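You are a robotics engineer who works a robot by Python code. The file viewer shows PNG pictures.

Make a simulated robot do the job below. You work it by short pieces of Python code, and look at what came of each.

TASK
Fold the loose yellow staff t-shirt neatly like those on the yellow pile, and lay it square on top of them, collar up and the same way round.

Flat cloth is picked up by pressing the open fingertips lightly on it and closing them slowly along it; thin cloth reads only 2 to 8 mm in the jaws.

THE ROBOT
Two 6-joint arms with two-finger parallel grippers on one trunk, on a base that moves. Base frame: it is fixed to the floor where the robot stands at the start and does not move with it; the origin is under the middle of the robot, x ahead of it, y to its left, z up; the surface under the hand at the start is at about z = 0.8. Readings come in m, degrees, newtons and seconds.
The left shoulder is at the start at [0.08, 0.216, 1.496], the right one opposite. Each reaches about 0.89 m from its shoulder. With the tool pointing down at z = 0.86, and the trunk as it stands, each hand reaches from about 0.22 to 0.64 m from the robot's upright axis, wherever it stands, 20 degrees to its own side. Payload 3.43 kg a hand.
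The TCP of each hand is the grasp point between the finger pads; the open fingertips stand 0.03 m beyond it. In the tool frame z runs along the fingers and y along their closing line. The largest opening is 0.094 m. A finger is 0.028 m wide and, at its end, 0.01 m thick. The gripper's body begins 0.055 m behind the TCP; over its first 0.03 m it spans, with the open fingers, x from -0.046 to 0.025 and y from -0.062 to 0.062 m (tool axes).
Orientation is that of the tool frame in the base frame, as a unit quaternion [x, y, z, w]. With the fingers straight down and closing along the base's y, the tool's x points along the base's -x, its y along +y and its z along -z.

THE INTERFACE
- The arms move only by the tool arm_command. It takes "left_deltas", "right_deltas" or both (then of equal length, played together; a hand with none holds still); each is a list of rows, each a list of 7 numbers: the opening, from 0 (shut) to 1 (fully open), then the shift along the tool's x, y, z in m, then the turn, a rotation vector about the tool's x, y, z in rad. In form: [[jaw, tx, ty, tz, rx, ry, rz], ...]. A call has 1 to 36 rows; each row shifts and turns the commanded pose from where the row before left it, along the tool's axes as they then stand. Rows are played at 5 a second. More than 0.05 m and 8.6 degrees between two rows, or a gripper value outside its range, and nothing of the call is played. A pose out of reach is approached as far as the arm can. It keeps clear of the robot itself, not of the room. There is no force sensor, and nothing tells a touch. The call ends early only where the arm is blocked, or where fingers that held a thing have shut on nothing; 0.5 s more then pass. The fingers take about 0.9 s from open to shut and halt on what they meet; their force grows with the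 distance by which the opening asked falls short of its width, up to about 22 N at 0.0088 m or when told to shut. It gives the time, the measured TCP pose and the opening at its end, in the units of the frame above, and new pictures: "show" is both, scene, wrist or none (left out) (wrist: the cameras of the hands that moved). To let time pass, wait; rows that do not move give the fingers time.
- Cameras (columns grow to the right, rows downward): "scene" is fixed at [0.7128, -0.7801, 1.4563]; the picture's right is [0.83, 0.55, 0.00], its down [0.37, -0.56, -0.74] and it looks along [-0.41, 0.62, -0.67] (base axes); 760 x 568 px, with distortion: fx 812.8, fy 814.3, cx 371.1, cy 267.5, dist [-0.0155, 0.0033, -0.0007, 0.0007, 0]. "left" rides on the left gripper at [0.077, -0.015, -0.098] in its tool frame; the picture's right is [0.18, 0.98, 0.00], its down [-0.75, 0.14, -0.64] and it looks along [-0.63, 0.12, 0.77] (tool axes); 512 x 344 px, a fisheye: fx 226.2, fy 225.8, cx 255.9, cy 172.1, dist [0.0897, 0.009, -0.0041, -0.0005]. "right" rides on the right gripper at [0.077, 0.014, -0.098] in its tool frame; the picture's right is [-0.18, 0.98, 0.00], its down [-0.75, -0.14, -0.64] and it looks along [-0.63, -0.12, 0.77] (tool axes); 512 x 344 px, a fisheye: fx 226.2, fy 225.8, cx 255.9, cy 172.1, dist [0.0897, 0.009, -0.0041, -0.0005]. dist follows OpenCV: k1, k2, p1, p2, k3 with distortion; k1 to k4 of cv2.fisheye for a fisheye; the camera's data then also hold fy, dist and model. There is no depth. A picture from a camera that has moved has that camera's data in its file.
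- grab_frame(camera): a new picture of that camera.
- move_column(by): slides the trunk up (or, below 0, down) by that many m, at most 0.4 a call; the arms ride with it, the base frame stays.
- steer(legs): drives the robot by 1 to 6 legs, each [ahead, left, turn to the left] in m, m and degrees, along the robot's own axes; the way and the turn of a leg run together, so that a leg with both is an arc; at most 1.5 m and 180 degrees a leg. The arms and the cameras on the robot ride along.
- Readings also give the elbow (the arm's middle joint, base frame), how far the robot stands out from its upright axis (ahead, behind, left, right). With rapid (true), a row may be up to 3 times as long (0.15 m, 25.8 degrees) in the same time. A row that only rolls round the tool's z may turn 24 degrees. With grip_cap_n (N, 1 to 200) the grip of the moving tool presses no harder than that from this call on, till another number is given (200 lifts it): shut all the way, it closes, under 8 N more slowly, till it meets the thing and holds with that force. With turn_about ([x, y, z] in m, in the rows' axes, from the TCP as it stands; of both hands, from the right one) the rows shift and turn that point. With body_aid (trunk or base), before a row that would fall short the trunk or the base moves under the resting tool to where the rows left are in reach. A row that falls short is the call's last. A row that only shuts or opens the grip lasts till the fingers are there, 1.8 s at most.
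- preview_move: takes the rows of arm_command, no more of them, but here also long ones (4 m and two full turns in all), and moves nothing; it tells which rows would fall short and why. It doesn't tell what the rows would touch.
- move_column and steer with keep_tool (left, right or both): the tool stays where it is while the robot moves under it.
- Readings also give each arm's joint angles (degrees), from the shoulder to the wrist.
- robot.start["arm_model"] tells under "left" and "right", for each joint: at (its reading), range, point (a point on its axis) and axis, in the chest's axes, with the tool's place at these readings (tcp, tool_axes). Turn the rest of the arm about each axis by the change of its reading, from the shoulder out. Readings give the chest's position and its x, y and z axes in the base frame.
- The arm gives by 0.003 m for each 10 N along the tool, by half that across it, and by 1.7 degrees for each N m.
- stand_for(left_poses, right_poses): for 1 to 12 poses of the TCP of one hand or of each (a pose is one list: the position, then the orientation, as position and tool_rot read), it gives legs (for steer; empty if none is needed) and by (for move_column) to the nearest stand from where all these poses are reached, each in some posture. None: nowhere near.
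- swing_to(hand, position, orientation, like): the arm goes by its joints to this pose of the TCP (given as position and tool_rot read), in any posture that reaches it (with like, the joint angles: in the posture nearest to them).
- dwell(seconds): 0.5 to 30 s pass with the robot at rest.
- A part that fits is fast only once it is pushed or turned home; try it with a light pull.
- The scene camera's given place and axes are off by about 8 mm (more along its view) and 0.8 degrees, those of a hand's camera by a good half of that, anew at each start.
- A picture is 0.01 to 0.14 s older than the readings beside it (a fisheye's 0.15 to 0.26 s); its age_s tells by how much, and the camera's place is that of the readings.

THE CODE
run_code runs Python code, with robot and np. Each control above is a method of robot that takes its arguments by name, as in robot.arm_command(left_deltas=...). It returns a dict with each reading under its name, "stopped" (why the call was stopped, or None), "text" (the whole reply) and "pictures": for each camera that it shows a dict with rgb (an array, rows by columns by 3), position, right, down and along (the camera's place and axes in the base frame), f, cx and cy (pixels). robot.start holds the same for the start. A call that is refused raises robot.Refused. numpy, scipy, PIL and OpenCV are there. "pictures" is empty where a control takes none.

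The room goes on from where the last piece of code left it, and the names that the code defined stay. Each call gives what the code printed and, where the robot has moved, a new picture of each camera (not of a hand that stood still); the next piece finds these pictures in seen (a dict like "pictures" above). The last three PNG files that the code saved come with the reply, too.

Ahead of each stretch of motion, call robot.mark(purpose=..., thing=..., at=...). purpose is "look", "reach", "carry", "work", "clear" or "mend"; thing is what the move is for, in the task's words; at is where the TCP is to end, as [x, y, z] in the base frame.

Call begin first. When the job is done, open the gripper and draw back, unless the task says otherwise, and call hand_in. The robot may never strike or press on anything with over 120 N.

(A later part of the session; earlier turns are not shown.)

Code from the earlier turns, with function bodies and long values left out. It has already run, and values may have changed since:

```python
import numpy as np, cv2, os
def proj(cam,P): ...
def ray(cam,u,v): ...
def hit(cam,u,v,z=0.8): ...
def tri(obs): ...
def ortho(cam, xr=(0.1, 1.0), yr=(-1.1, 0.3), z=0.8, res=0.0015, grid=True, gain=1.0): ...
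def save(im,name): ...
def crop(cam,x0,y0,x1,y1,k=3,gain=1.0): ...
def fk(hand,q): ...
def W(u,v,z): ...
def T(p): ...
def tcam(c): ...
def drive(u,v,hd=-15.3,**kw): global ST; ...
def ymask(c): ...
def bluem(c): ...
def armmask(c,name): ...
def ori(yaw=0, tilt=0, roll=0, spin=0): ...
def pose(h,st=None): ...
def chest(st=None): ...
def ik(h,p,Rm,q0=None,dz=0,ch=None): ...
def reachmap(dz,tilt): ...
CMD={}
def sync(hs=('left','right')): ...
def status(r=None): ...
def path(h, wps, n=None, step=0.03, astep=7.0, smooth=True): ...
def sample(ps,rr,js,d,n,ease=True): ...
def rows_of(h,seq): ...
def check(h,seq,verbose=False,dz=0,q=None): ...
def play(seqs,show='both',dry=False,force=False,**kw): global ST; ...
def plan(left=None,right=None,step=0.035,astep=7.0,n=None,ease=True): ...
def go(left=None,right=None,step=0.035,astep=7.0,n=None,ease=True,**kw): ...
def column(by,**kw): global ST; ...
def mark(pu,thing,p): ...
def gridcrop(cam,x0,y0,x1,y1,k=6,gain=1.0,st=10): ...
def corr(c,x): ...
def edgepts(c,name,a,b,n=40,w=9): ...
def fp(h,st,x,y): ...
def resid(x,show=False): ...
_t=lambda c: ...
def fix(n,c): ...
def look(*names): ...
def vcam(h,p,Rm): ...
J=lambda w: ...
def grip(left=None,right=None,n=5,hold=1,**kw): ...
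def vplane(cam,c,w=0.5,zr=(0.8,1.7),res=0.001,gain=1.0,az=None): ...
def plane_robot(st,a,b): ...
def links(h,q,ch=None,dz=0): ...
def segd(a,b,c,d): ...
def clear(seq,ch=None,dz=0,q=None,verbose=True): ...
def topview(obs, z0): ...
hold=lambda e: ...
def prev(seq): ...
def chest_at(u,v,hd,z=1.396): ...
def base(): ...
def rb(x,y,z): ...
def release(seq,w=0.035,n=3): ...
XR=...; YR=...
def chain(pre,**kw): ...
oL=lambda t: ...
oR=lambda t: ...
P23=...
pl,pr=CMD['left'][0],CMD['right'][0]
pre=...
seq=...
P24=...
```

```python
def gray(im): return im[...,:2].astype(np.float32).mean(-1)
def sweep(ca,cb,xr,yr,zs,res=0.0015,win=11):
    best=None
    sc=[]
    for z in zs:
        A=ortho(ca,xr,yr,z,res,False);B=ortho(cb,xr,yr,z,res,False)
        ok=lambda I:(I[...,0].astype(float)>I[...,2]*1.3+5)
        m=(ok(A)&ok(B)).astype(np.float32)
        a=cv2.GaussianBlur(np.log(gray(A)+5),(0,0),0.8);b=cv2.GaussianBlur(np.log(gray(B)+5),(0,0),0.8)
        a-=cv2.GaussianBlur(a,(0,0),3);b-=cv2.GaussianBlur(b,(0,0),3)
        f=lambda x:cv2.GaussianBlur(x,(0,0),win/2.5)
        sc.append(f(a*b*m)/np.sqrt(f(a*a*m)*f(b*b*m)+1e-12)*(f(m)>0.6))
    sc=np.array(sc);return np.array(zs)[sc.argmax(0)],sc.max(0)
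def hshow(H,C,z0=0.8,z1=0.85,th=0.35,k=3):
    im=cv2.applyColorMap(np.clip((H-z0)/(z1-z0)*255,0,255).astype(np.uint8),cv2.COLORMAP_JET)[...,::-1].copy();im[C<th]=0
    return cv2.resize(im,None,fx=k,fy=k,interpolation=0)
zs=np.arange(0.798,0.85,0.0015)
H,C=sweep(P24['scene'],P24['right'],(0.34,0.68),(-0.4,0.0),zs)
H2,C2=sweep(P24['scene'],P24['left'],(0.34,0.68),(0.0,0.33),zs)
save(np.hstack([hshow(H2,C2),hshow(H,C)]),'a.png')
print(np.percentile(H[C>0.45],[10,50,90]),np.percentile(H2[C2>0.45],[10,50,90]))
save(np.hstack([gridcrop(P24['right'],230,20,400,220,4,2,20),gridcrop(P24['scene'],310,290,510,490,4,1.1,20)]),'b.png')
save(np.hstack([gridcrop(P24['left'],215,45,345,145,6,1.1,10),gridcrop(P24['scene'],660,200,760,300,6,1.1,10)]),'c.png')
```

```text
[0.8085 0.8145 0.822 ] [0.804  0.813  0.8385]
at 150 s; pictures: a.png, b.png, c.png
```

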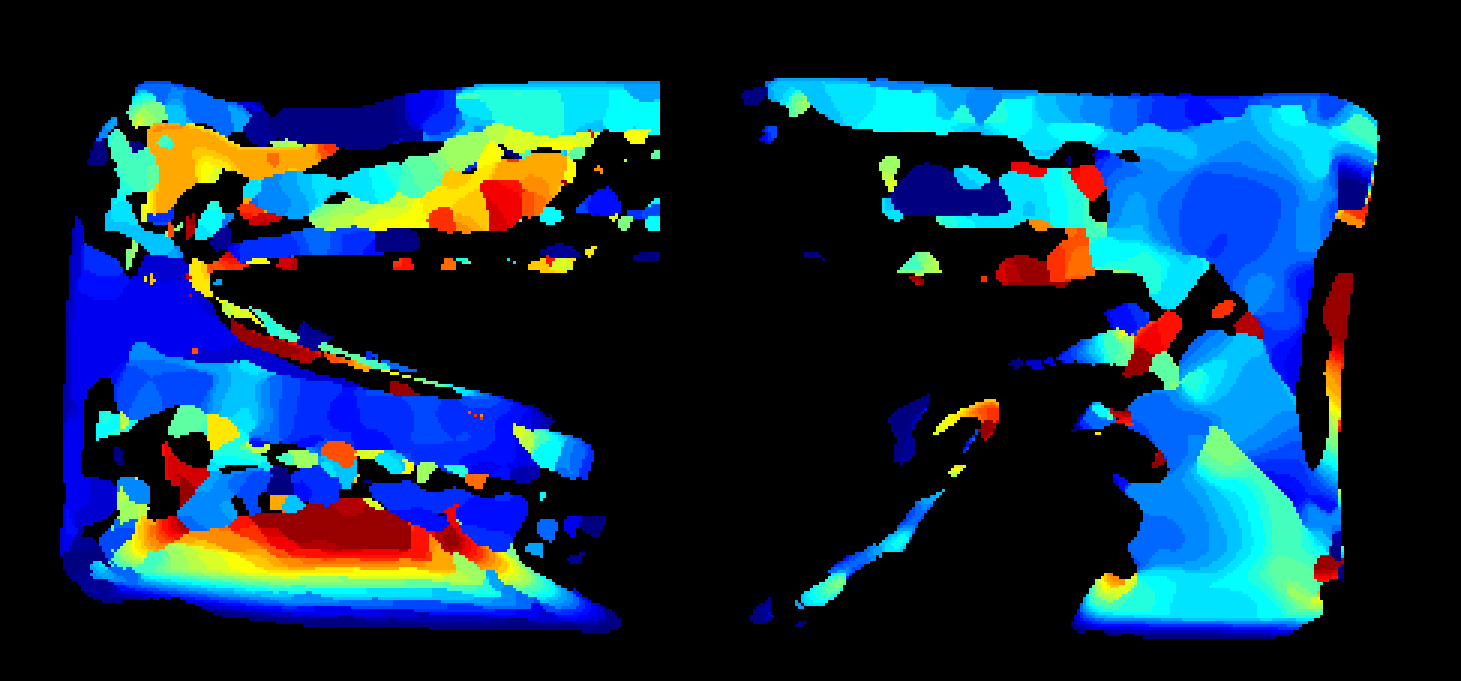

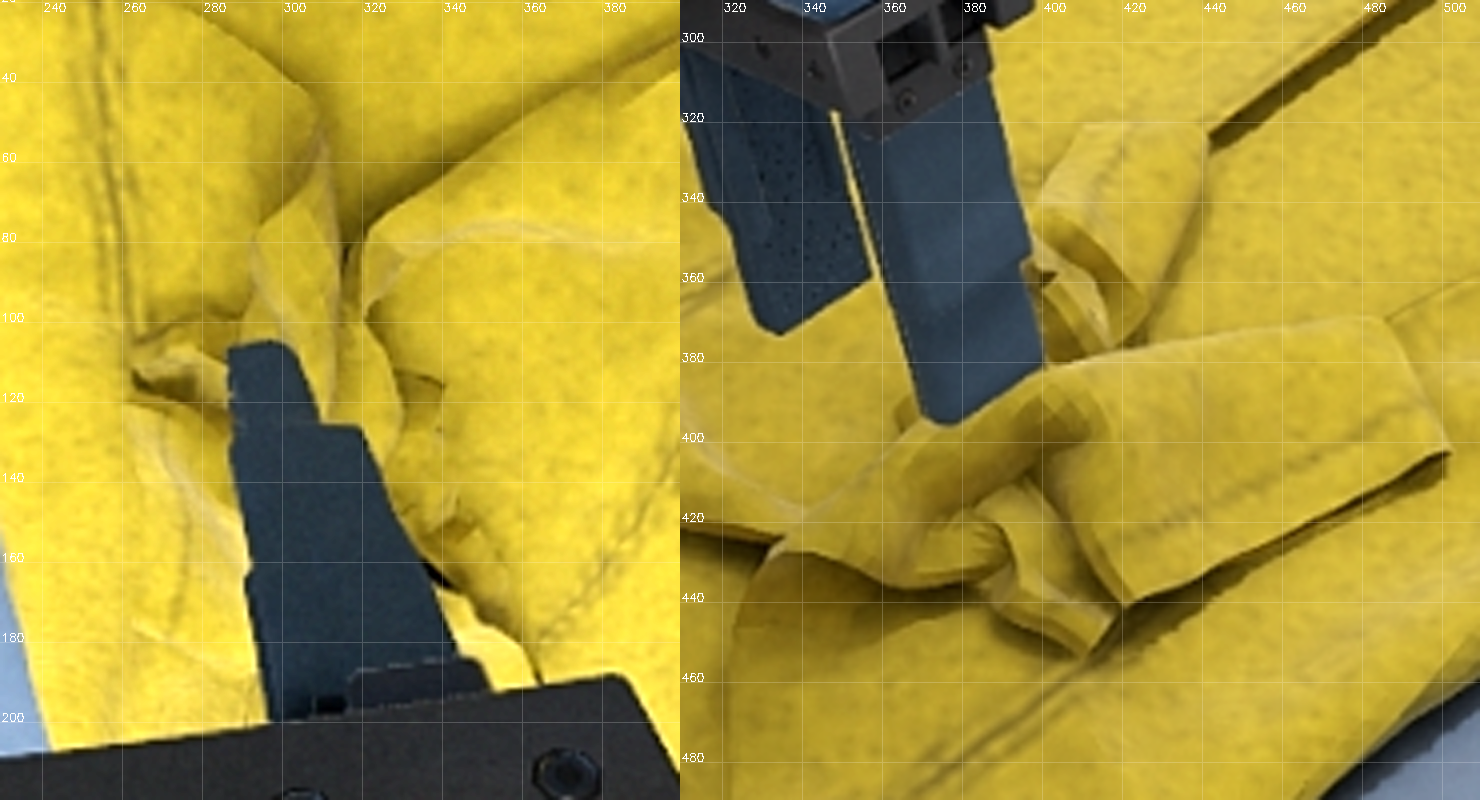

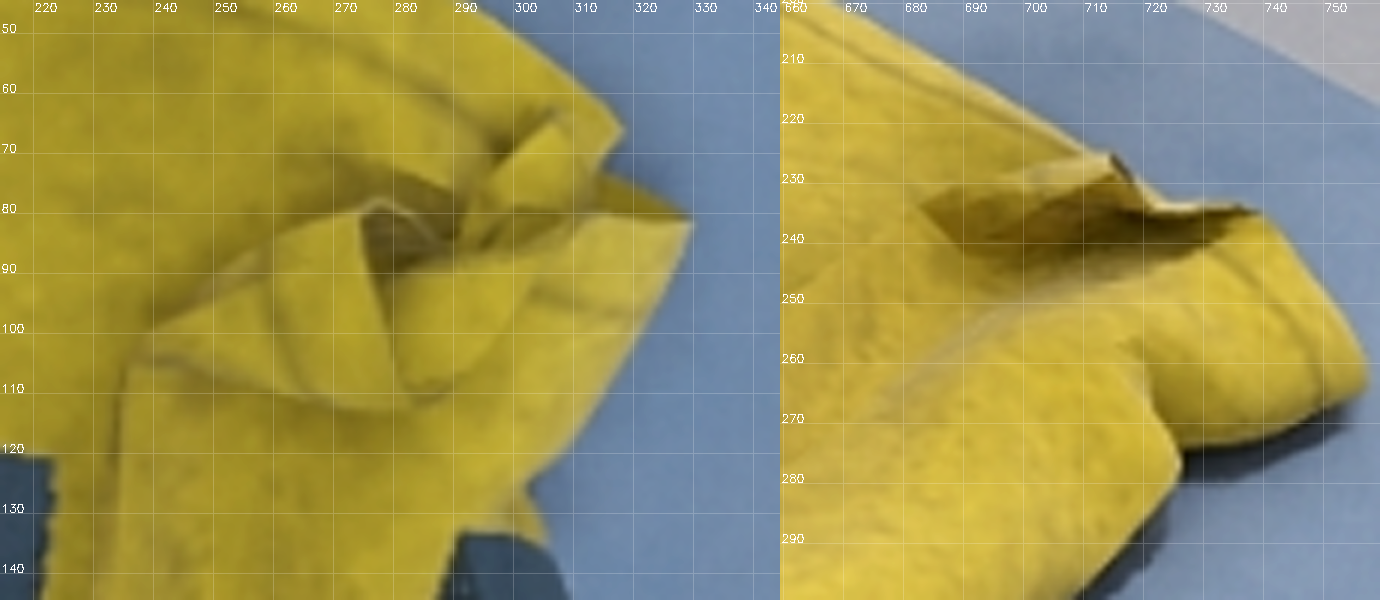

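```python
Lc,Sc=P24['left'],P24['scene']
for a,b in(((236,103),(683,234)),((281,112),(714,226)),((274,80),(714,226)),((329,81),(757,263)),((329,81),(737,234)),((302,88),(737,234)),((303,125),(726,276))):
    print(a,b,tri([(Lc,*a),(Sc,*b)]))
L23=P23['left']
print(tri([(Lc,329,81),(L23,391.5,62.5)]),tri([(Lc,318,66),(L23,368,32)]))
```

```text
(236, 103) (683, 234) (array([0.5569, 0.2354, 0.8168]), [0.0005735676057635035, 0.0005735676057635321])
(281, 112) (714, 226) (array([0.5868, 0.2431, 0.8441]), [0.0006167715333648475, 0.0006167715333649861])
(274, 80) (714, 226) (array([0.5801, 0.2628, 0.8295]), [0.0012566190330513068, 0.0012566190330512465])
(329, 81) (757, 263) (array([0.6425, 0.2645, 0.8099]), [0.00010412638959193822, 0.00010412638959176098])
(329, 81) (737, 234) (array([0.6149, 0.2681, 0.8375]), [0.008927041143906404, 0.008927041143906389])
(302, 88) (737, 234) (array([0.6064, 0.2622, 0.8337]), [0.0020786377110283472, 0.0020786377110282375])
(303, 125) (726, 276) (array([0.6308, 0.2149, 0.8102]), [0.00016757397989024294, 0.00016757397989045043])
(array([0.6423, 0.2652, 0.8149]), [0.0025421342674741493, 0.0025421342674742426]) (array([0.6283, 0.2757, 0.8069]), [0.0003183056820348861, 0.00031830568203491326])
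at 150 s; pictures: none, as the robot has not moved
```

```python
seq=plan(left=[((0.58,0.249,0.89),oL(5),J(0.036)),((0.583,0.25,0.857),oL(2),J(0.036))],step=0.02,astep=4)
mark('reach','hem corner of the t-shirt',(0.583,0.25,0.857))
r=play(seq)
P25=look('left');save(crop(P25['left'],160,50,400,230,4,1.1),'a.png')
```

```text
left rows 5 bad 0 max joint step 6.3 end [  18.   12.    0.   98.    1. -108. -108.]
left [0.5833 0.2489 0.8554] err [ 0.3 -1.1 -1.6] z-axis [ 0.03  0.   -1.  ] open 0.0357 [17.4, 11.6, 0.0, 98.1, 0.5, -107.8, -107.3]
right [ 0.5303 -0.2705  0.9489] err [ 0.3 -0.5 -1.1] z-axis [ 0.34 -0.   -0.94] open 0.0494 [-7.8, -3.3, 0.0, 132.1, -3.0, -109.1, -83.5]
t 151.8 chest [ 0.096 -0.094  1.336]
at 152 s; pictures: scene, left, a.png
```

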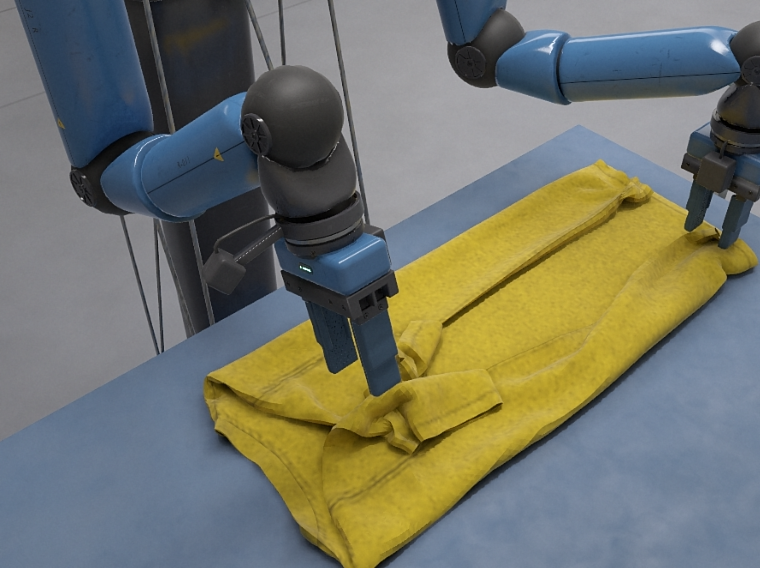

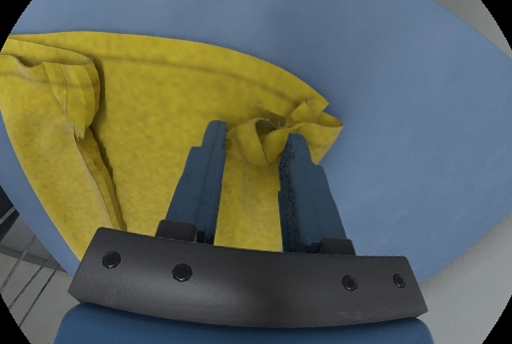

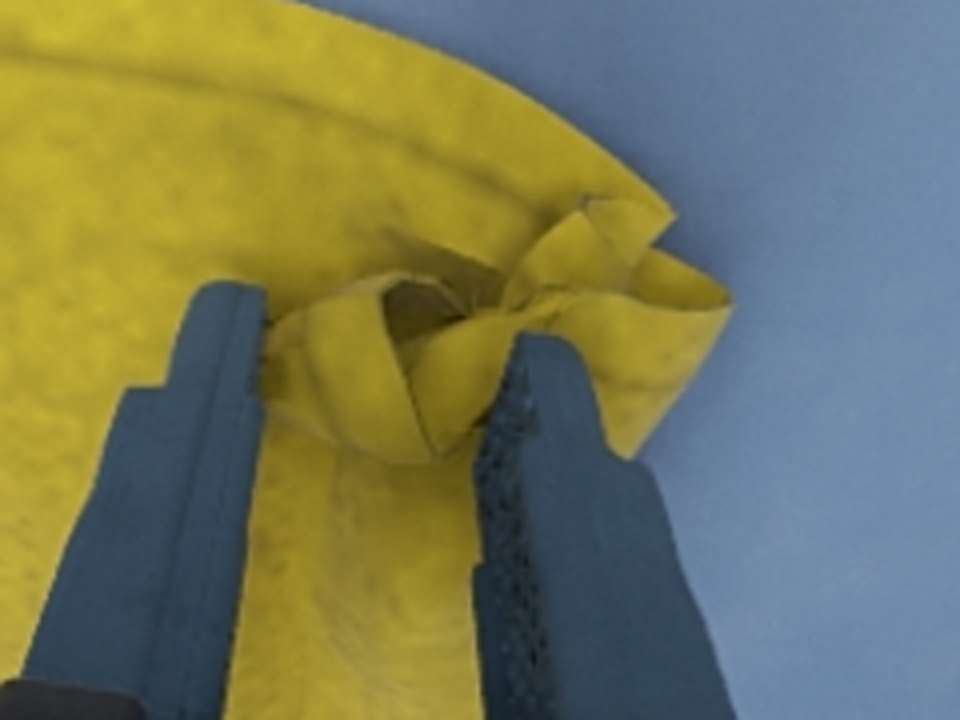

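```python
mark('work','hem corner of the t-shirt',(0.545,0.275,0.843))
r=grip(left=0,n=3,hold=2,show=None)
r=go(left=[((0.562,0.265,0.857),oL(2),0),((0.545,0.274,0.844),oL(2),0)],step=0.011)
```

```text
left rows 5 bad 0 max joint step 0.3 end [  18.   12.    0.   98.    1. -108. -108.]
left [0.5829 0.2487 0.8556] err [-0.1 -1.3 -1.4] z-axis [ 0.03  0.   -1.  ] open 0.0027 [17.4, 11.6, 0.0, 98.2, 0.5, -107.9, -107.3]
right [ 0.5304 -0.2704  0.9489] err [ 0.4 -0.4 -1.1] z-axis [ 0.34 -0.   -0.94] open 0.0494 [-7.8, -3.3, 0.0, 132.1, -3.0, -109.1, -83.5]
t 158.9 chest [ 0.096 -0.094  1.336]
left rows 6 bad 0 max joint step 1.2 end [  23.    7.    0.  102.    1. -107. -113.]
left [0.545  0.2731 0.8427] err [-0.  -0.9 -1.3] z-axis [ 0.03  0.   -1.  ] open 0.0027 [22.5, 6.9, 0.0, 101.8, 0.8, -107.0, -112.4]
right [ 0.5303 -0.2705  0.9489] err [ 0.3 -0.5 -1.1] z-axis [ 0.34 -0.   -0.94] open 0.0494 [-7.8, -3.3, 0.0, 132.1, -3.0, -109.1, -83.5]
t 160.5 chest [ 0.096 -0.094  1.336]
at 161 s; pictures: scene, left
```

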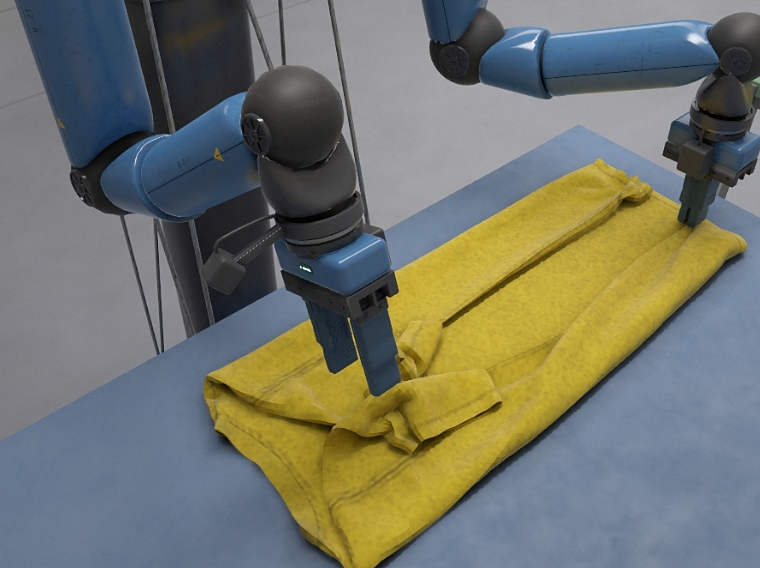

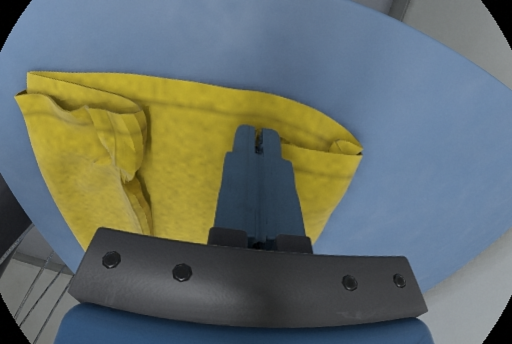

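```python
def lean(a,t,spin): return ori(a,t,0,spin+90-a)
HL,HR=lean(90,0,-90),lean(90,0,90)
q0={'left':[-30,20,0,80,0,-95,-20],'right':[0,30,0,60,0,-90,-130]}
for hd in(35,45,55):
  for ub in (0.03,0.08):
    out=[]
    for D in np.arange(0.1,0.5,0.04):
        ch=chest_at(ub,0,hd,1.336);sq={'left':[(np.array([0.405,D,0.833]),HL,0)],'right':[(np.array([0.60,D,0.833]),HR,0)]}
        qs={};es=[]
        for h in sq: qs[h],e=ik(h,sq[h][0][0],sq[h][0][1],q0[h],ch=ch);es.append(e)
        k={h:links(h,qs[h],ch) for h in sq};rad=[0.055,0.045,0.055]
        g=min(segd(k['left'][a],k['left'][a+1],k['right'][b],k['right'][b+1])-rad[a]-rad[b] for a in range(3) for b in range(3))
        out.append('%.2f:%s'%(D,'--' if max(es)>1 else '%d/%d/%d'%(g*1000,qs['left'][0],qs['right'][6])))
    print(hd,ub,' '.join(out))
```

```text
35 0.03 0.10:1/-50/-148 0.14:13/-45/-144 0.18:23/-40/-140 0.22:32/-35/-137 0.26:39/-30/-134 0.30:47/-24/-131 0.34:55/-19/-128 0.38:-- 0.42:-- 0.46:--
35 0.08 0.10:11/-52/-145 0.14:23/-47/-140 0.18:33/-41/-136 0.22:41/-35/-133 0.26:49/-29/-130 0.30:54/-23/-127 0.34:60/-17/-125 0.38:67/-12/-122 0.42:-- 0.46:--
45 0.03 0.10:-6/-58/-151 0.14:6/-53/-146 0.18:18/-48/-142 0.22:28/-43/-138 0.26:36/-38/-135 0.30:44/-34/-132 0.34:50/-29/-129 0.38:57/-25/-127 0.42:-- 0.46:--
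45 0.08 0.10:4/-59/-147 0.14:17/-54/-142 0.18:29/-48/-138 0.22:38/-43/-134 0.26:47/-38/-131 0.30:53/-32/-128 0.34:58/-27/-125 0.38:63/-22/-123 0.42:69/-18/-121 0.46:--
55 0.03 0.10:-19/-64/-155 0.14:-2/-60/-150 0.18:10/-56/-145 0.22:21/-51/-141 0.26:31/-47/-137 0.30:39/-42/-134 0.34:47/-38/-131 0.38:53/-34/-128 0.42:59/-30/-126 0.46:--
55 0.08 0.10:-8/-66/-152 0.14:8/-61/-146 0.18:21/-56/-141 0.22:33/-51/-136 0.26:42/-46/-133 0.30:50/-41/-129 0.34:56/-36/-126 0.38:61/-32/-124 0.42:66/-28/-121 0.46:70/-24/-119
at 161 s; pictures: none, as the robot has not moved
```

```python
pl=CMD['left'][0];pr,Rr,jr=CMD['right']
pre={'left':[(pl+[-0.002,0,0],oL(2),J(0.012)),(pl+[-0.007,0.001,0],oL(2),J(0.022)),(pl+[-0.016,0.002,0.001],oL(2),J(0.024)),(pl+[-0.026,0.003,0.008],oL(3),J(0.024))],
     'right':[(pr,Rr,jr)]*4}
seq=chain(pre,left=[((0.50,0.278,0.895),ori(0,12,0,-75),J(0.035)),((0.42,0.28,0.91),lean(40,14,-90),J(0.06))],
          right=[((0.60,-0.24,0.94),ori(0,18,0,105),J(0.055)),(rb(0.63,-0.12,0.92),ori(0,12,0,135),J(0.06))],step=0.035,astep=7.5)
clear(seq)
if prev(seq):
    mark('reach','hem of the t-shirt',(0.42,0.28,0.91))
    r=play(seq,show=None)
    r=drive(0.08,-0.12,hd=-15.3+45,keep_tool='left');sync();status()
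    P26=look()
    save(ortho(P26['scene'],XR,YR,z=0.81,res=0.0008),'a.png')
    save(np.hstack([ortho(P26['left'],(0.33,0.70),(0.05,0.37),z=0.808,res=0.0005,gain=1.1),ortho(P26['right'],(0.33,0.70),(0.05,0.37),z=0.808,res=0.0005,gain=1.7)]),'b.png')
```

```text
arm gap (np.float64(0.309), 17, 0, 0) lowest 0.92 to column 0.195 ik err 0.0 {'left': array([  31.,  -13.,    0.,  135.,   -2., -108.,  -32.]), 'right': array([ -11.,   29.,    0.,   83.,   -2., -100., -125.])}
every row is in reach
left rows 18 bad 0 max joint step 6.6 end [  31.  -13.    0.  135.   -2. -108.  -32.]
right rows 18 bad 0 max joint step 6.4 end [ -11.   29.    0.   83.   -2. -100. -125.]
left [0.4195 0.2787 0.9091] err [-0.5 -1.3 -0.9] z-axis [ 0.19  0.16 -0.97] open 0.0597 [31.2, -13.8, 0.0, 135.0, -2.0, -107.1, -32.2]
right [ 0.7274 -0.213   0.919 ] err [ 0.2 -0.5 -1. ] z-axis [ 0.2  -0.   -0.98] open 0.0604 [-10.6, 29.2, 0.0, 82.4, -2.3, -100.0, -124.7]
t 165.9 chest [ 0.096 -0.094  1.336]
[-0.0258 -0.0173] 44.8 None [0.0446, -0.1346, 29.1]
left [0.4247 0.2766 0.9084] err [0. 0. 0.] z-axis [ 0.18  0.15 -0.97] open 0.0597 [-23.3, 15.1, 0.0, 102.1, -4.4, -104.1, -23.1]
right [0.6155 0.2363 0.9187] err [0. 0. 0.] z-axis [ 0.15  0.14 -0.98] open 0.0604 [-10.6, 29.2, 0.0, 82.4, -2.3, -100.0, -124.6]
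t 172.4 chest [ 0.08  -0.119  1.336]
at 172 s; pictures: scene, right, left, a.png, b.png
```

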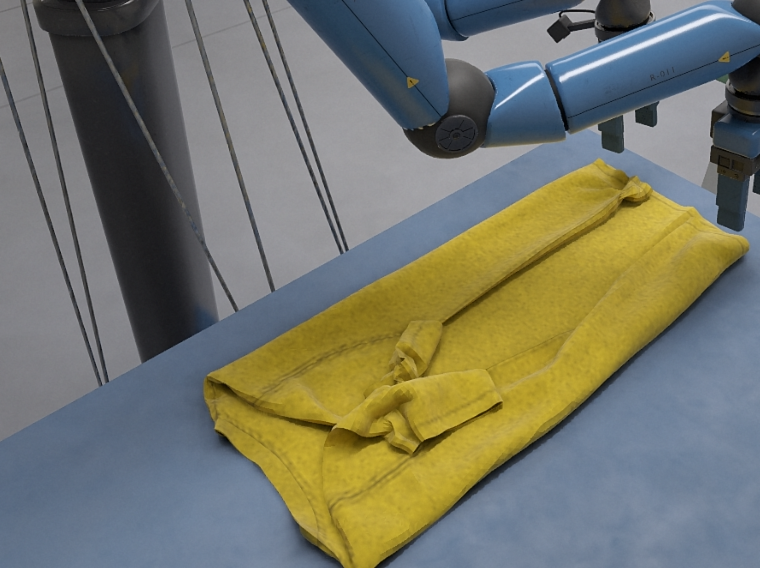

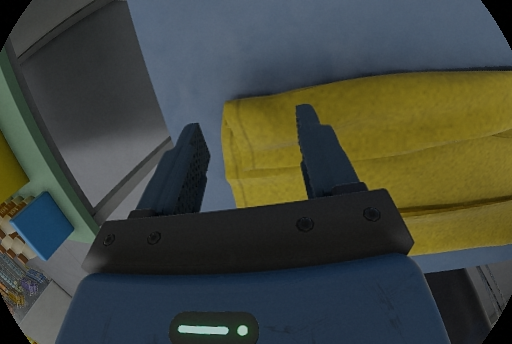

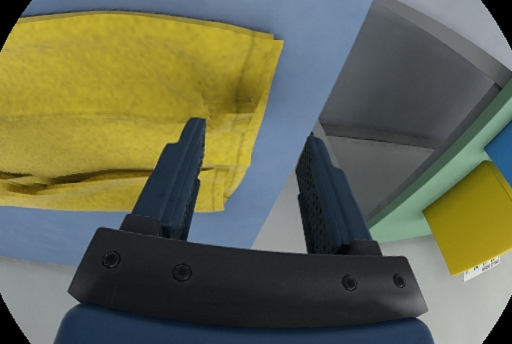

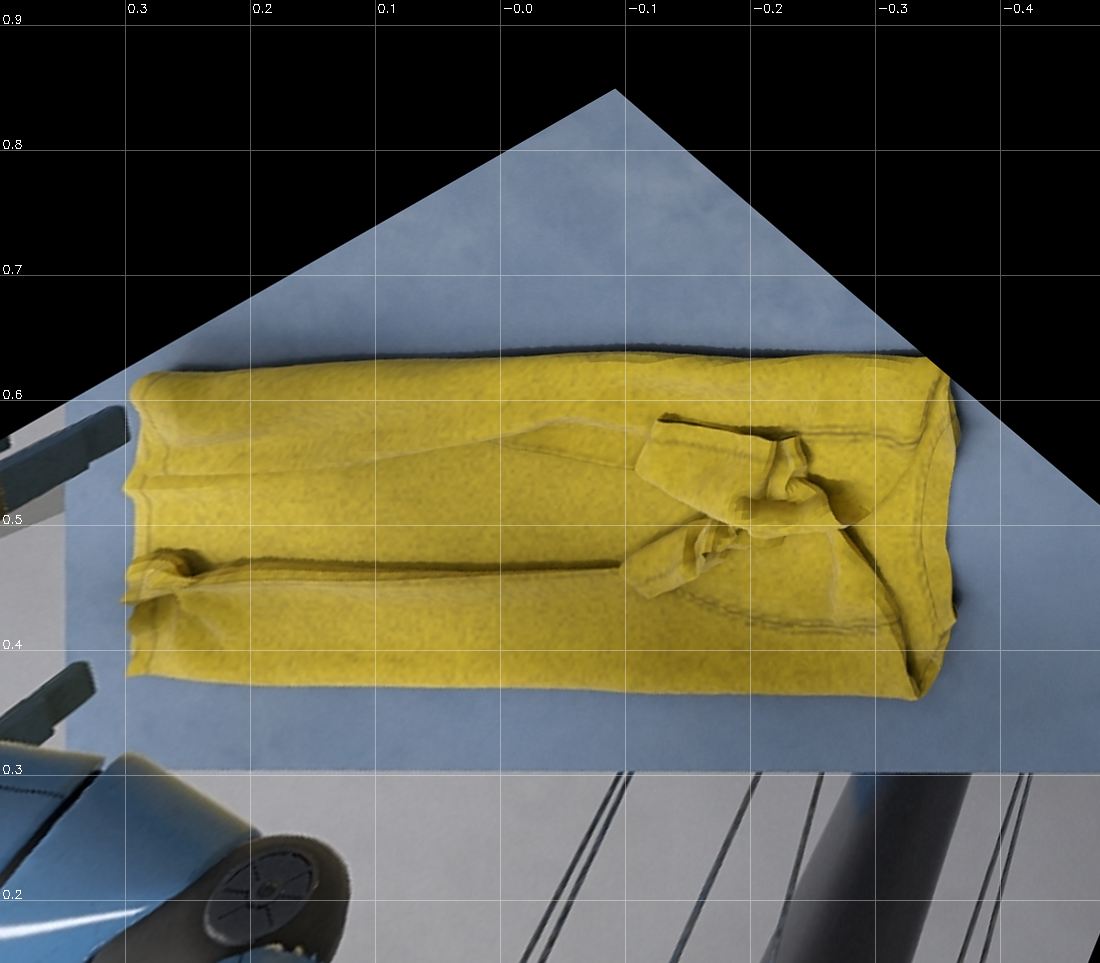

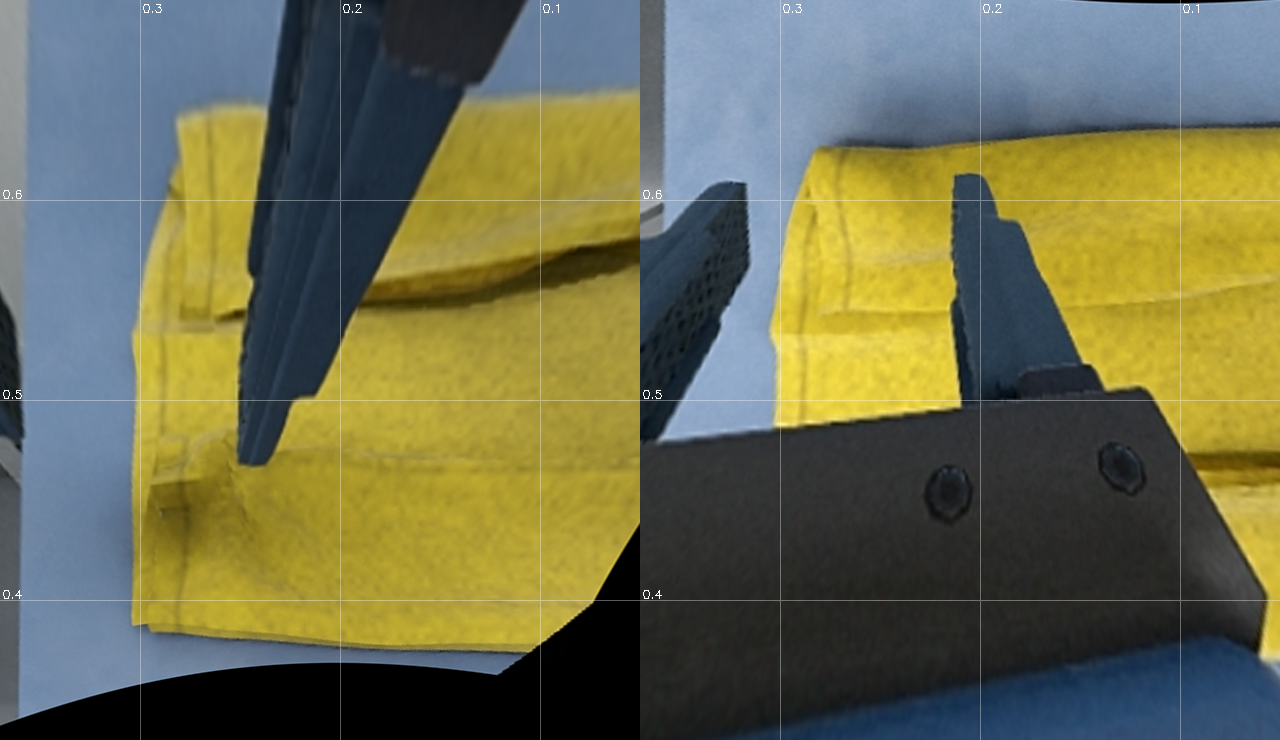

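```python
GL,GR=lean(-90,3,-90),lean(-90,3,90)
seq=plan(left=[((0.409,0.284,0.872),lean(40,3,-90),J(0.058)),((0.408,0.2845,0.831),GL,J(0.058))],
         right=[((0.598,0.27,0.872),lean(45,3,90),J(0.058)),((0.597,0.2755,0.831),GR,J(0.058))],step=0.02,astep=4)
clear(seq)
if prev(seq):
    mark('reach','hem of the t-shirt',(0.408,0.2845,0.831))
    r=play(seq)
```

```text
arm gap (np.float64(0.066), 5, 2, 1) lowest 0.907 to column 0.26 ik err 0.0 {'left': array([ -19.,   19.,    0.,   84.,    3., -104.,  -25.]), 'right': array([ -14.,   44.,    0.,   41.,   -2.,  -88., -121.])}
every row is in reach
left rows 7 bad 0 max joint step 3.9 end [ -19.   19.    0.   84.    3. -104.  -25.]
right rows 7 bad 0 max joint step 8.3 end [ -14.   44.    0.   41.   -2.  -88. -121.]
left [0.407  0.2846 0.8328] err [-1.   0.1  1.8] z-axis [ 0.01 -0.05 -1.  ] open 0.0593 [-18.4, 18.6, 0.0, 84.0, 3.1, -103.7, -25.3]
right [0.5967 0.2754 0.8345] err [-0.3 -0.1  3.5] z-axis [ 0.   -0.05 -1.  ] open 0.0574 [-14.0, 43.8, 0.0, 41.8, -1.8, -88.1, -121.4]
t 174.3 chest [ 0.078 -0.119  1.336]
at 174 s; pictures: scene, right, left
```

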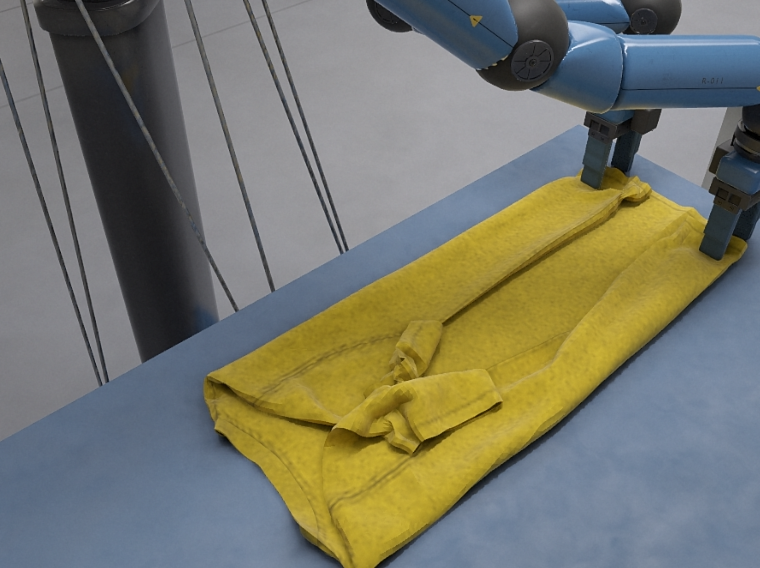

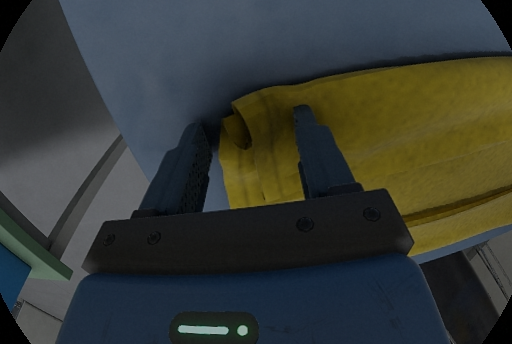

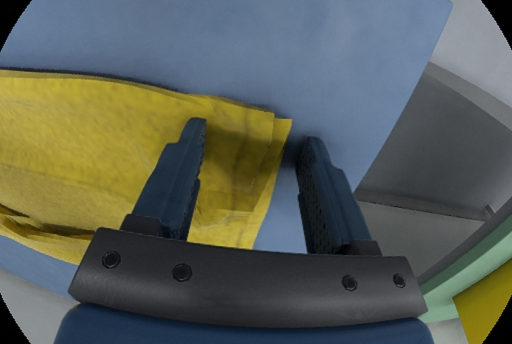

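```python
mark('work','hem of the t-shirt',(0.408,0.12,1.0))
r=grip(left=0,right=0,n=8,hold=2,show='both')
P27=look()
seq=plan(left=[((0.408,0.272,0.872),lean(60,4,-90),0),((0.408,0.21,0.935),lean(60,20,-90),0),((0.408,0.125,0.985),lean(55,32,-90),0)],
         right=[((0.597,0.263,0.872),lean(70,4,90),0),((0.597,0.201,0.935),lean(60,20,90),0),((0.597,0.116,0.985),lean(55,32,90),0)],step=0.025,astep=5)
clear(seq);prev(seq)
```

```text
left rows 10 bad 0 max joint step 0.8 end [ -19.   19.    0.   83.    3. -103.  -25.]
right rows 10 bad 0 max joint step 1.6 end [ -14.   44.    0.   40.   -2.  -87. -122.]
left [0.4071 0.2834 0.8346] err [-0.9 -1.1  3.6] z-axis [ 0.   -0.05 -1.  ] open 0.0080 [-18.6, 18.6, 0.0, 84.2, 2.8, -104.0, -25.1]
right [0.597  0.2754 0.8365] err [-0.  -0.1  5.5] z-axis [ 0.   -0.05 -1.  ] open 0.0084 [-14.0, 44.0, 0.0, 41.6, -1.7, -88.3, -121.5]
t 183.5 chest [ 0.078 -0.12   1.336]
arm gap (np.float64(0.045), 10, 2, 1) lowest 0.919 to column 0.196 ik err 0.0 {'left': array([ -53.,   10.,    0.,  120.,  -30., -111.,   -7.]), 'right': array([  -0.,    7.,    0.,  123.,    6.,  -99., -133.])}
every row is in reach
at 184 s; pictures: scene, right, left
```

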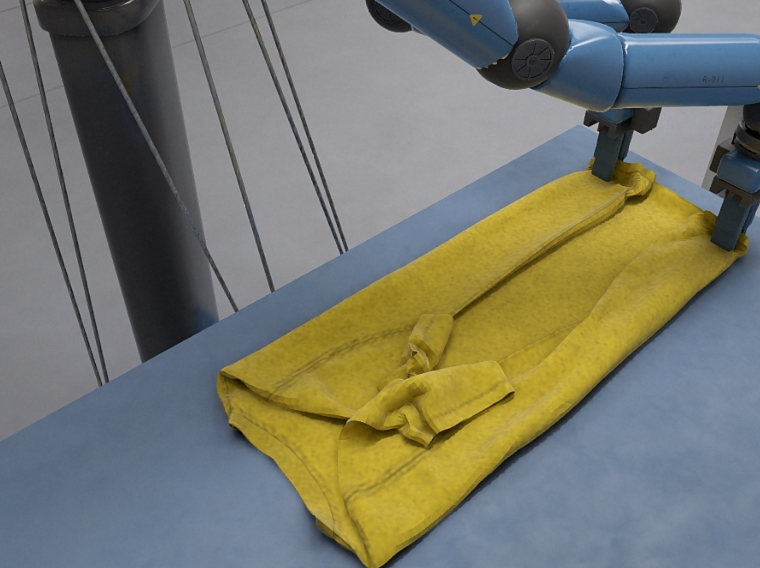

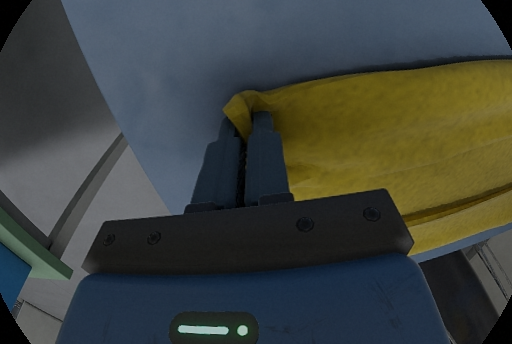

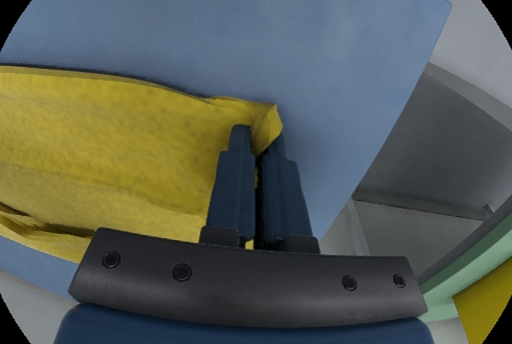

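```python
r=play(seq)
```

```text
left rows 11 bad 0 max joint step 5.7 end [ -53.   10.    0.  120.  -30. -111.   -7.]
right rows 11 bad 0 max joint step 12.2 end [  -0.    7.    0.  123.    6.  -99. -133.]
left [0.4072 0.1254 0.9853] err [-0.8  0.4  0.3] z-axis [ 0.3   0.44 -0.85] open 0.0072 [-53.2, 9.5, 0.0, 120.3, -30.9, -111.4, -7.4]
right [0.5963 0.1157 0.9853] err [-0.7 -0.3  0.3] z-axis [ 0.3   0.43 -0.85] open 0.0065 [-0.2, 7.0, 0.0, 123.6, 5.6, -98.9, -132.9]
t 186.3 chest [ 0.079 -0.118  1.336]
at 186 s; pictures: scene, right, left
```

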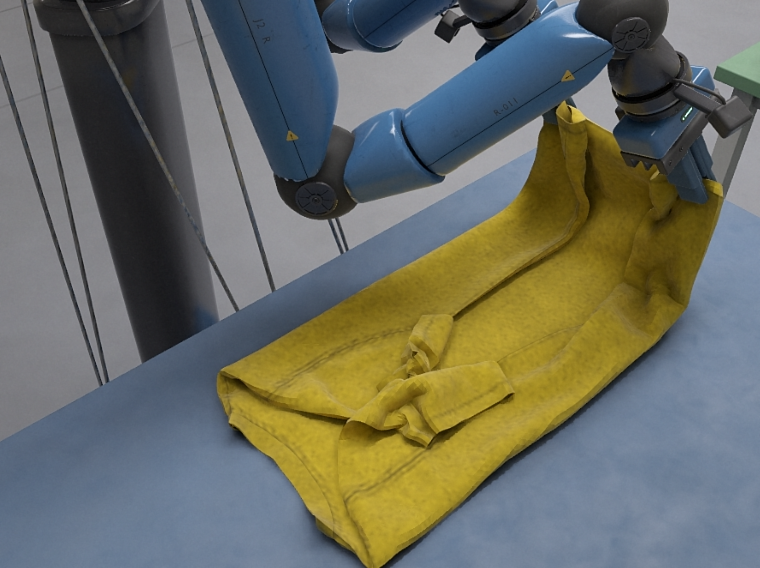

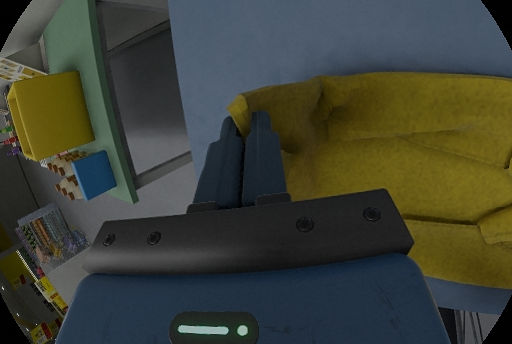

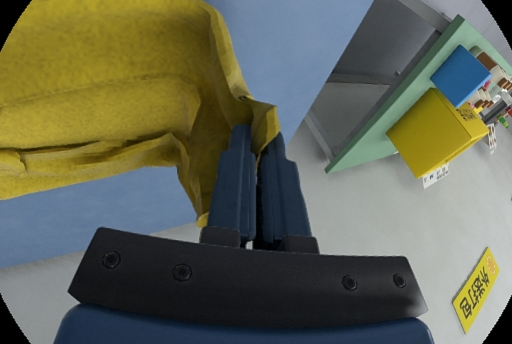

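```python
mark('work','hem of the t-shirt',(0.408,-0.155,0.985))
r=drive(0.08,-0.40,hd=-15.3+45);sync();status()
if not r['stopped']:
    r=drive(0.08,-0.57,hd=-15.3+45,keep_tool='both');sync();status()
P28=look()
save(ortho(P28['scene'],XR,YR,z=0.81,res=0.0008),'a.png')
```

```text
[-0.1973 -0.2015] 0.5999999999999979 None [-0.0271, -0.4111, 30.0]
left [ 0.4091 -0.1536  0.9856] err [0. 0. 0.] z-axis [ 0.29  0.44 -0.85] open 0.0072 [-53.2, 9.6, 0.0, 120.2, -30.8, -111.4, -7.4]
right [ 0.5982 -0.1596  0.9856] err [0. 0. 0.] z-axis [ 0.3   0.44 -0.85] open 0.0065 [-0.2, 7.1, 0.0, 123.5, 5.6, -98.9, -132.9]
t 189.5 chest [ 0.085 -0.403  1.336]
[-0.1196 -0.1156] -0.3000000000000007 None [-0.0698, -0.5688, 30.0]
left [ 0.4114 -0.1515  0.9849] err [0. 0. 0.] z-axis [ 0.29  0.44 -0.85] open 0.0072 [-27.3, 11.8, 0.0, 117.1, -19.8, -102.2, -25.5]
right [ 0.6002 -0.157   0.9854] err [0. 0. 0.] z-axis [ 0.3   0.44 -0.85] open 0.0065 [-14.4, 26.0, 0.0, 95.3, -2.0, -89.3, -121.7]
t 193.6 chest [ 0.085 -0.567  1.336]
at 194 s; pictures: scene, right, left, a.png
```

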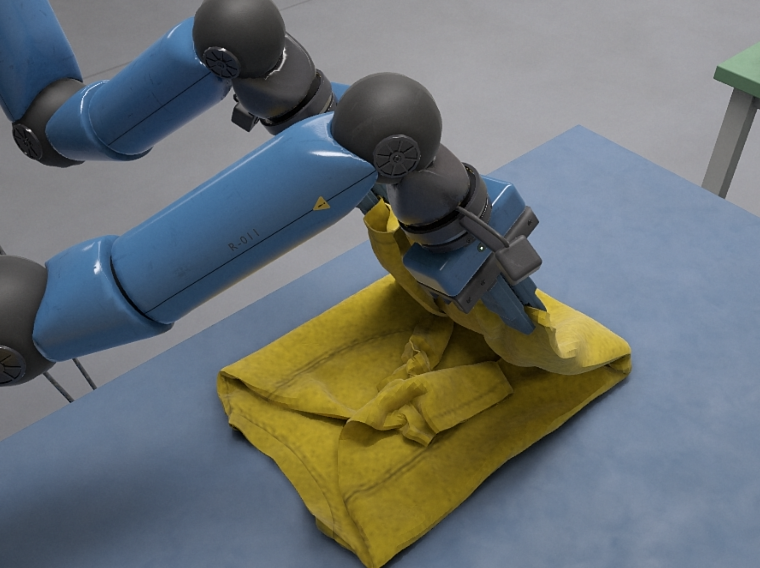

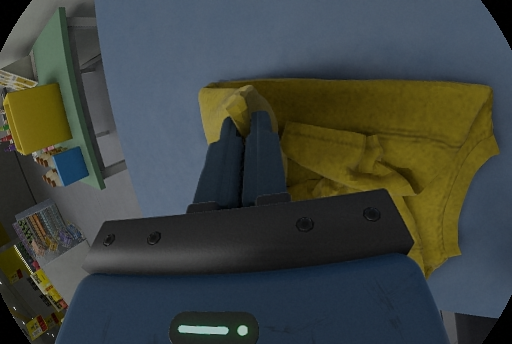

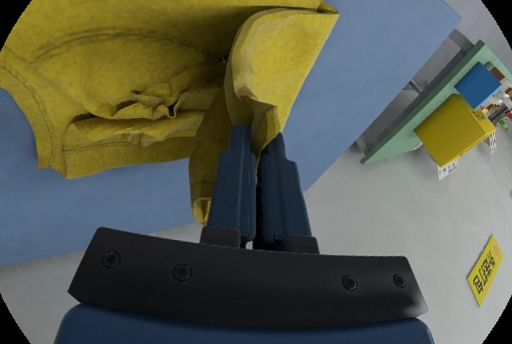

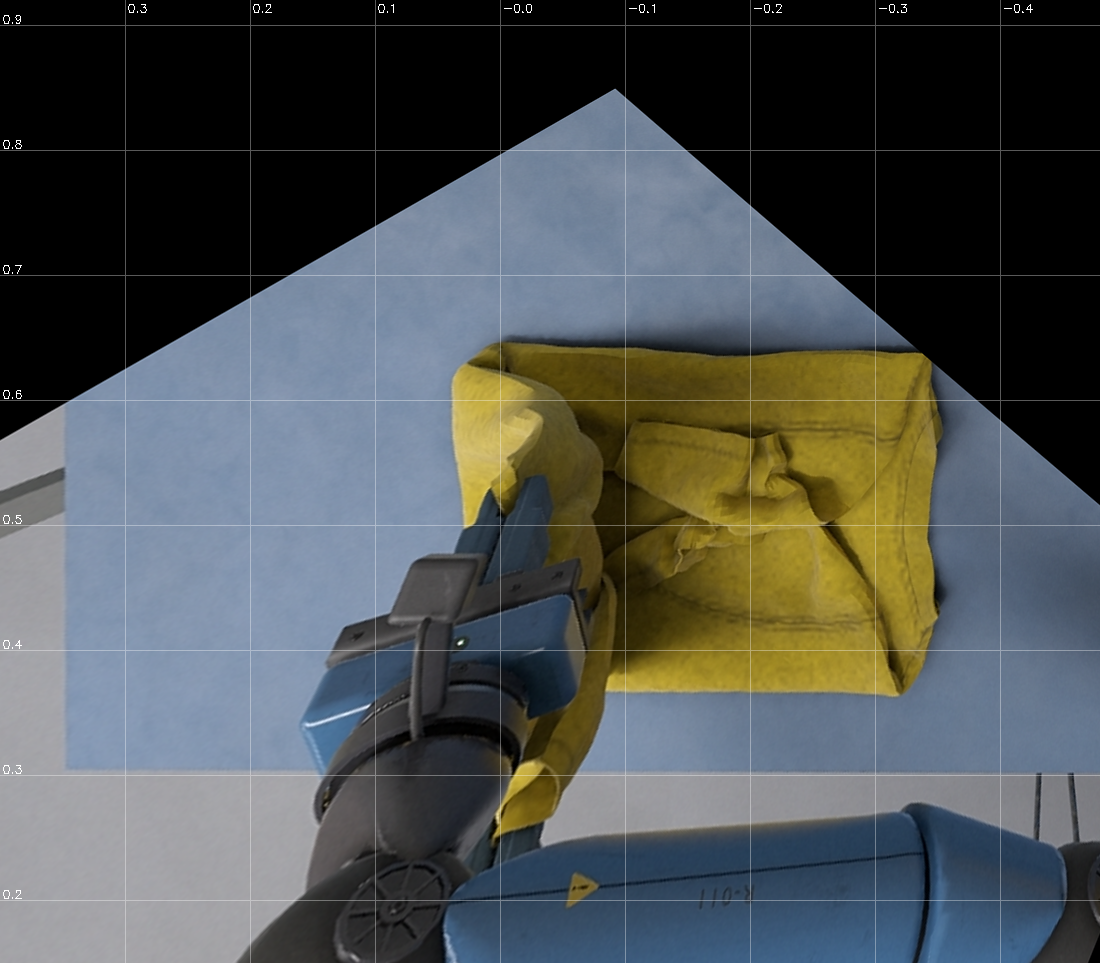

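```python
seq=plan(left=[((0.408,-0.225,0.935),lean(55,21,-90),0),((0.406,-0.28,0.882),lean(55,9,-90),0),((0.405,-0.302,0.853),lean(55,3,-90),0)],
         right=[((0.597,-0.231,0.935),lean(55,21,90),0),((0.595,-0.287,0.882),lean(55,9,90),0),((0.594,-0.31,0.853),lean(55,3,90),0)],step=0.02,astep=4)
clear(seq)
if prev(seq):
    mark('work','hem of the t-shirt',(0.405,-0.302,0.853))
    r=play(seq)
    P29=look()
    save(ortho(P29['scene'],(0.25,0.75),(-0.45,0.1),z=0.815,res=0.0006),'a.png')
    save(np.hstack([ortho(P29['left'],(0.33,0.70),(-0.40,-0.05),z=0.812,res=0.0005,gain=1.1),ortho(P29['right'],(0.33,0.70),(-0.40,-0.05),z=0.812,res=0.0005,gain=1.7)]),'b.png')
```

```text
arm gap (np.float64(0.049), 11, 2, 1) lowest 0.927 to column 0.22 ik err 0.0 {'left': array([ -38.,   10.,    0.,   99.,   -2., -108.,   -7.]), 'right': array([  -4.,   16.,    0.,   91.,    0., -104., -130.])}
every row is in reach
left rows 12 bad 0 max joint step 2.8 end [ -38.   10.    0.   99.   -2. -108.   -7.]
right rows 12 bad 0 max joint step 2.1 end [  -4.   16.    0.   91.    0. -104. -130.]
left [ 0.4046 -0.3027  0.8534] err [-0.4 -0.7  0.4] z-axis [ 0.03  0.05 -1.  ] open 0.0076 [-38.6, 10.3, 0.0, 99.4, -2.5, -107.8, -7.4]
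right [ 0.5938 -0.3097  0.8542] err [-0.2  0.3  1.2] z-axis [ 0.03  0.04 -1.  ] open 0.0068 [-4.4, 16.5, 0.0, 91.0, 0.4, -104.4, -130.4]
t 196.6 chest [ 0.085 -0.567  1.336]
at 197 s; pictures: scene, right, left, a.png, b.png
```

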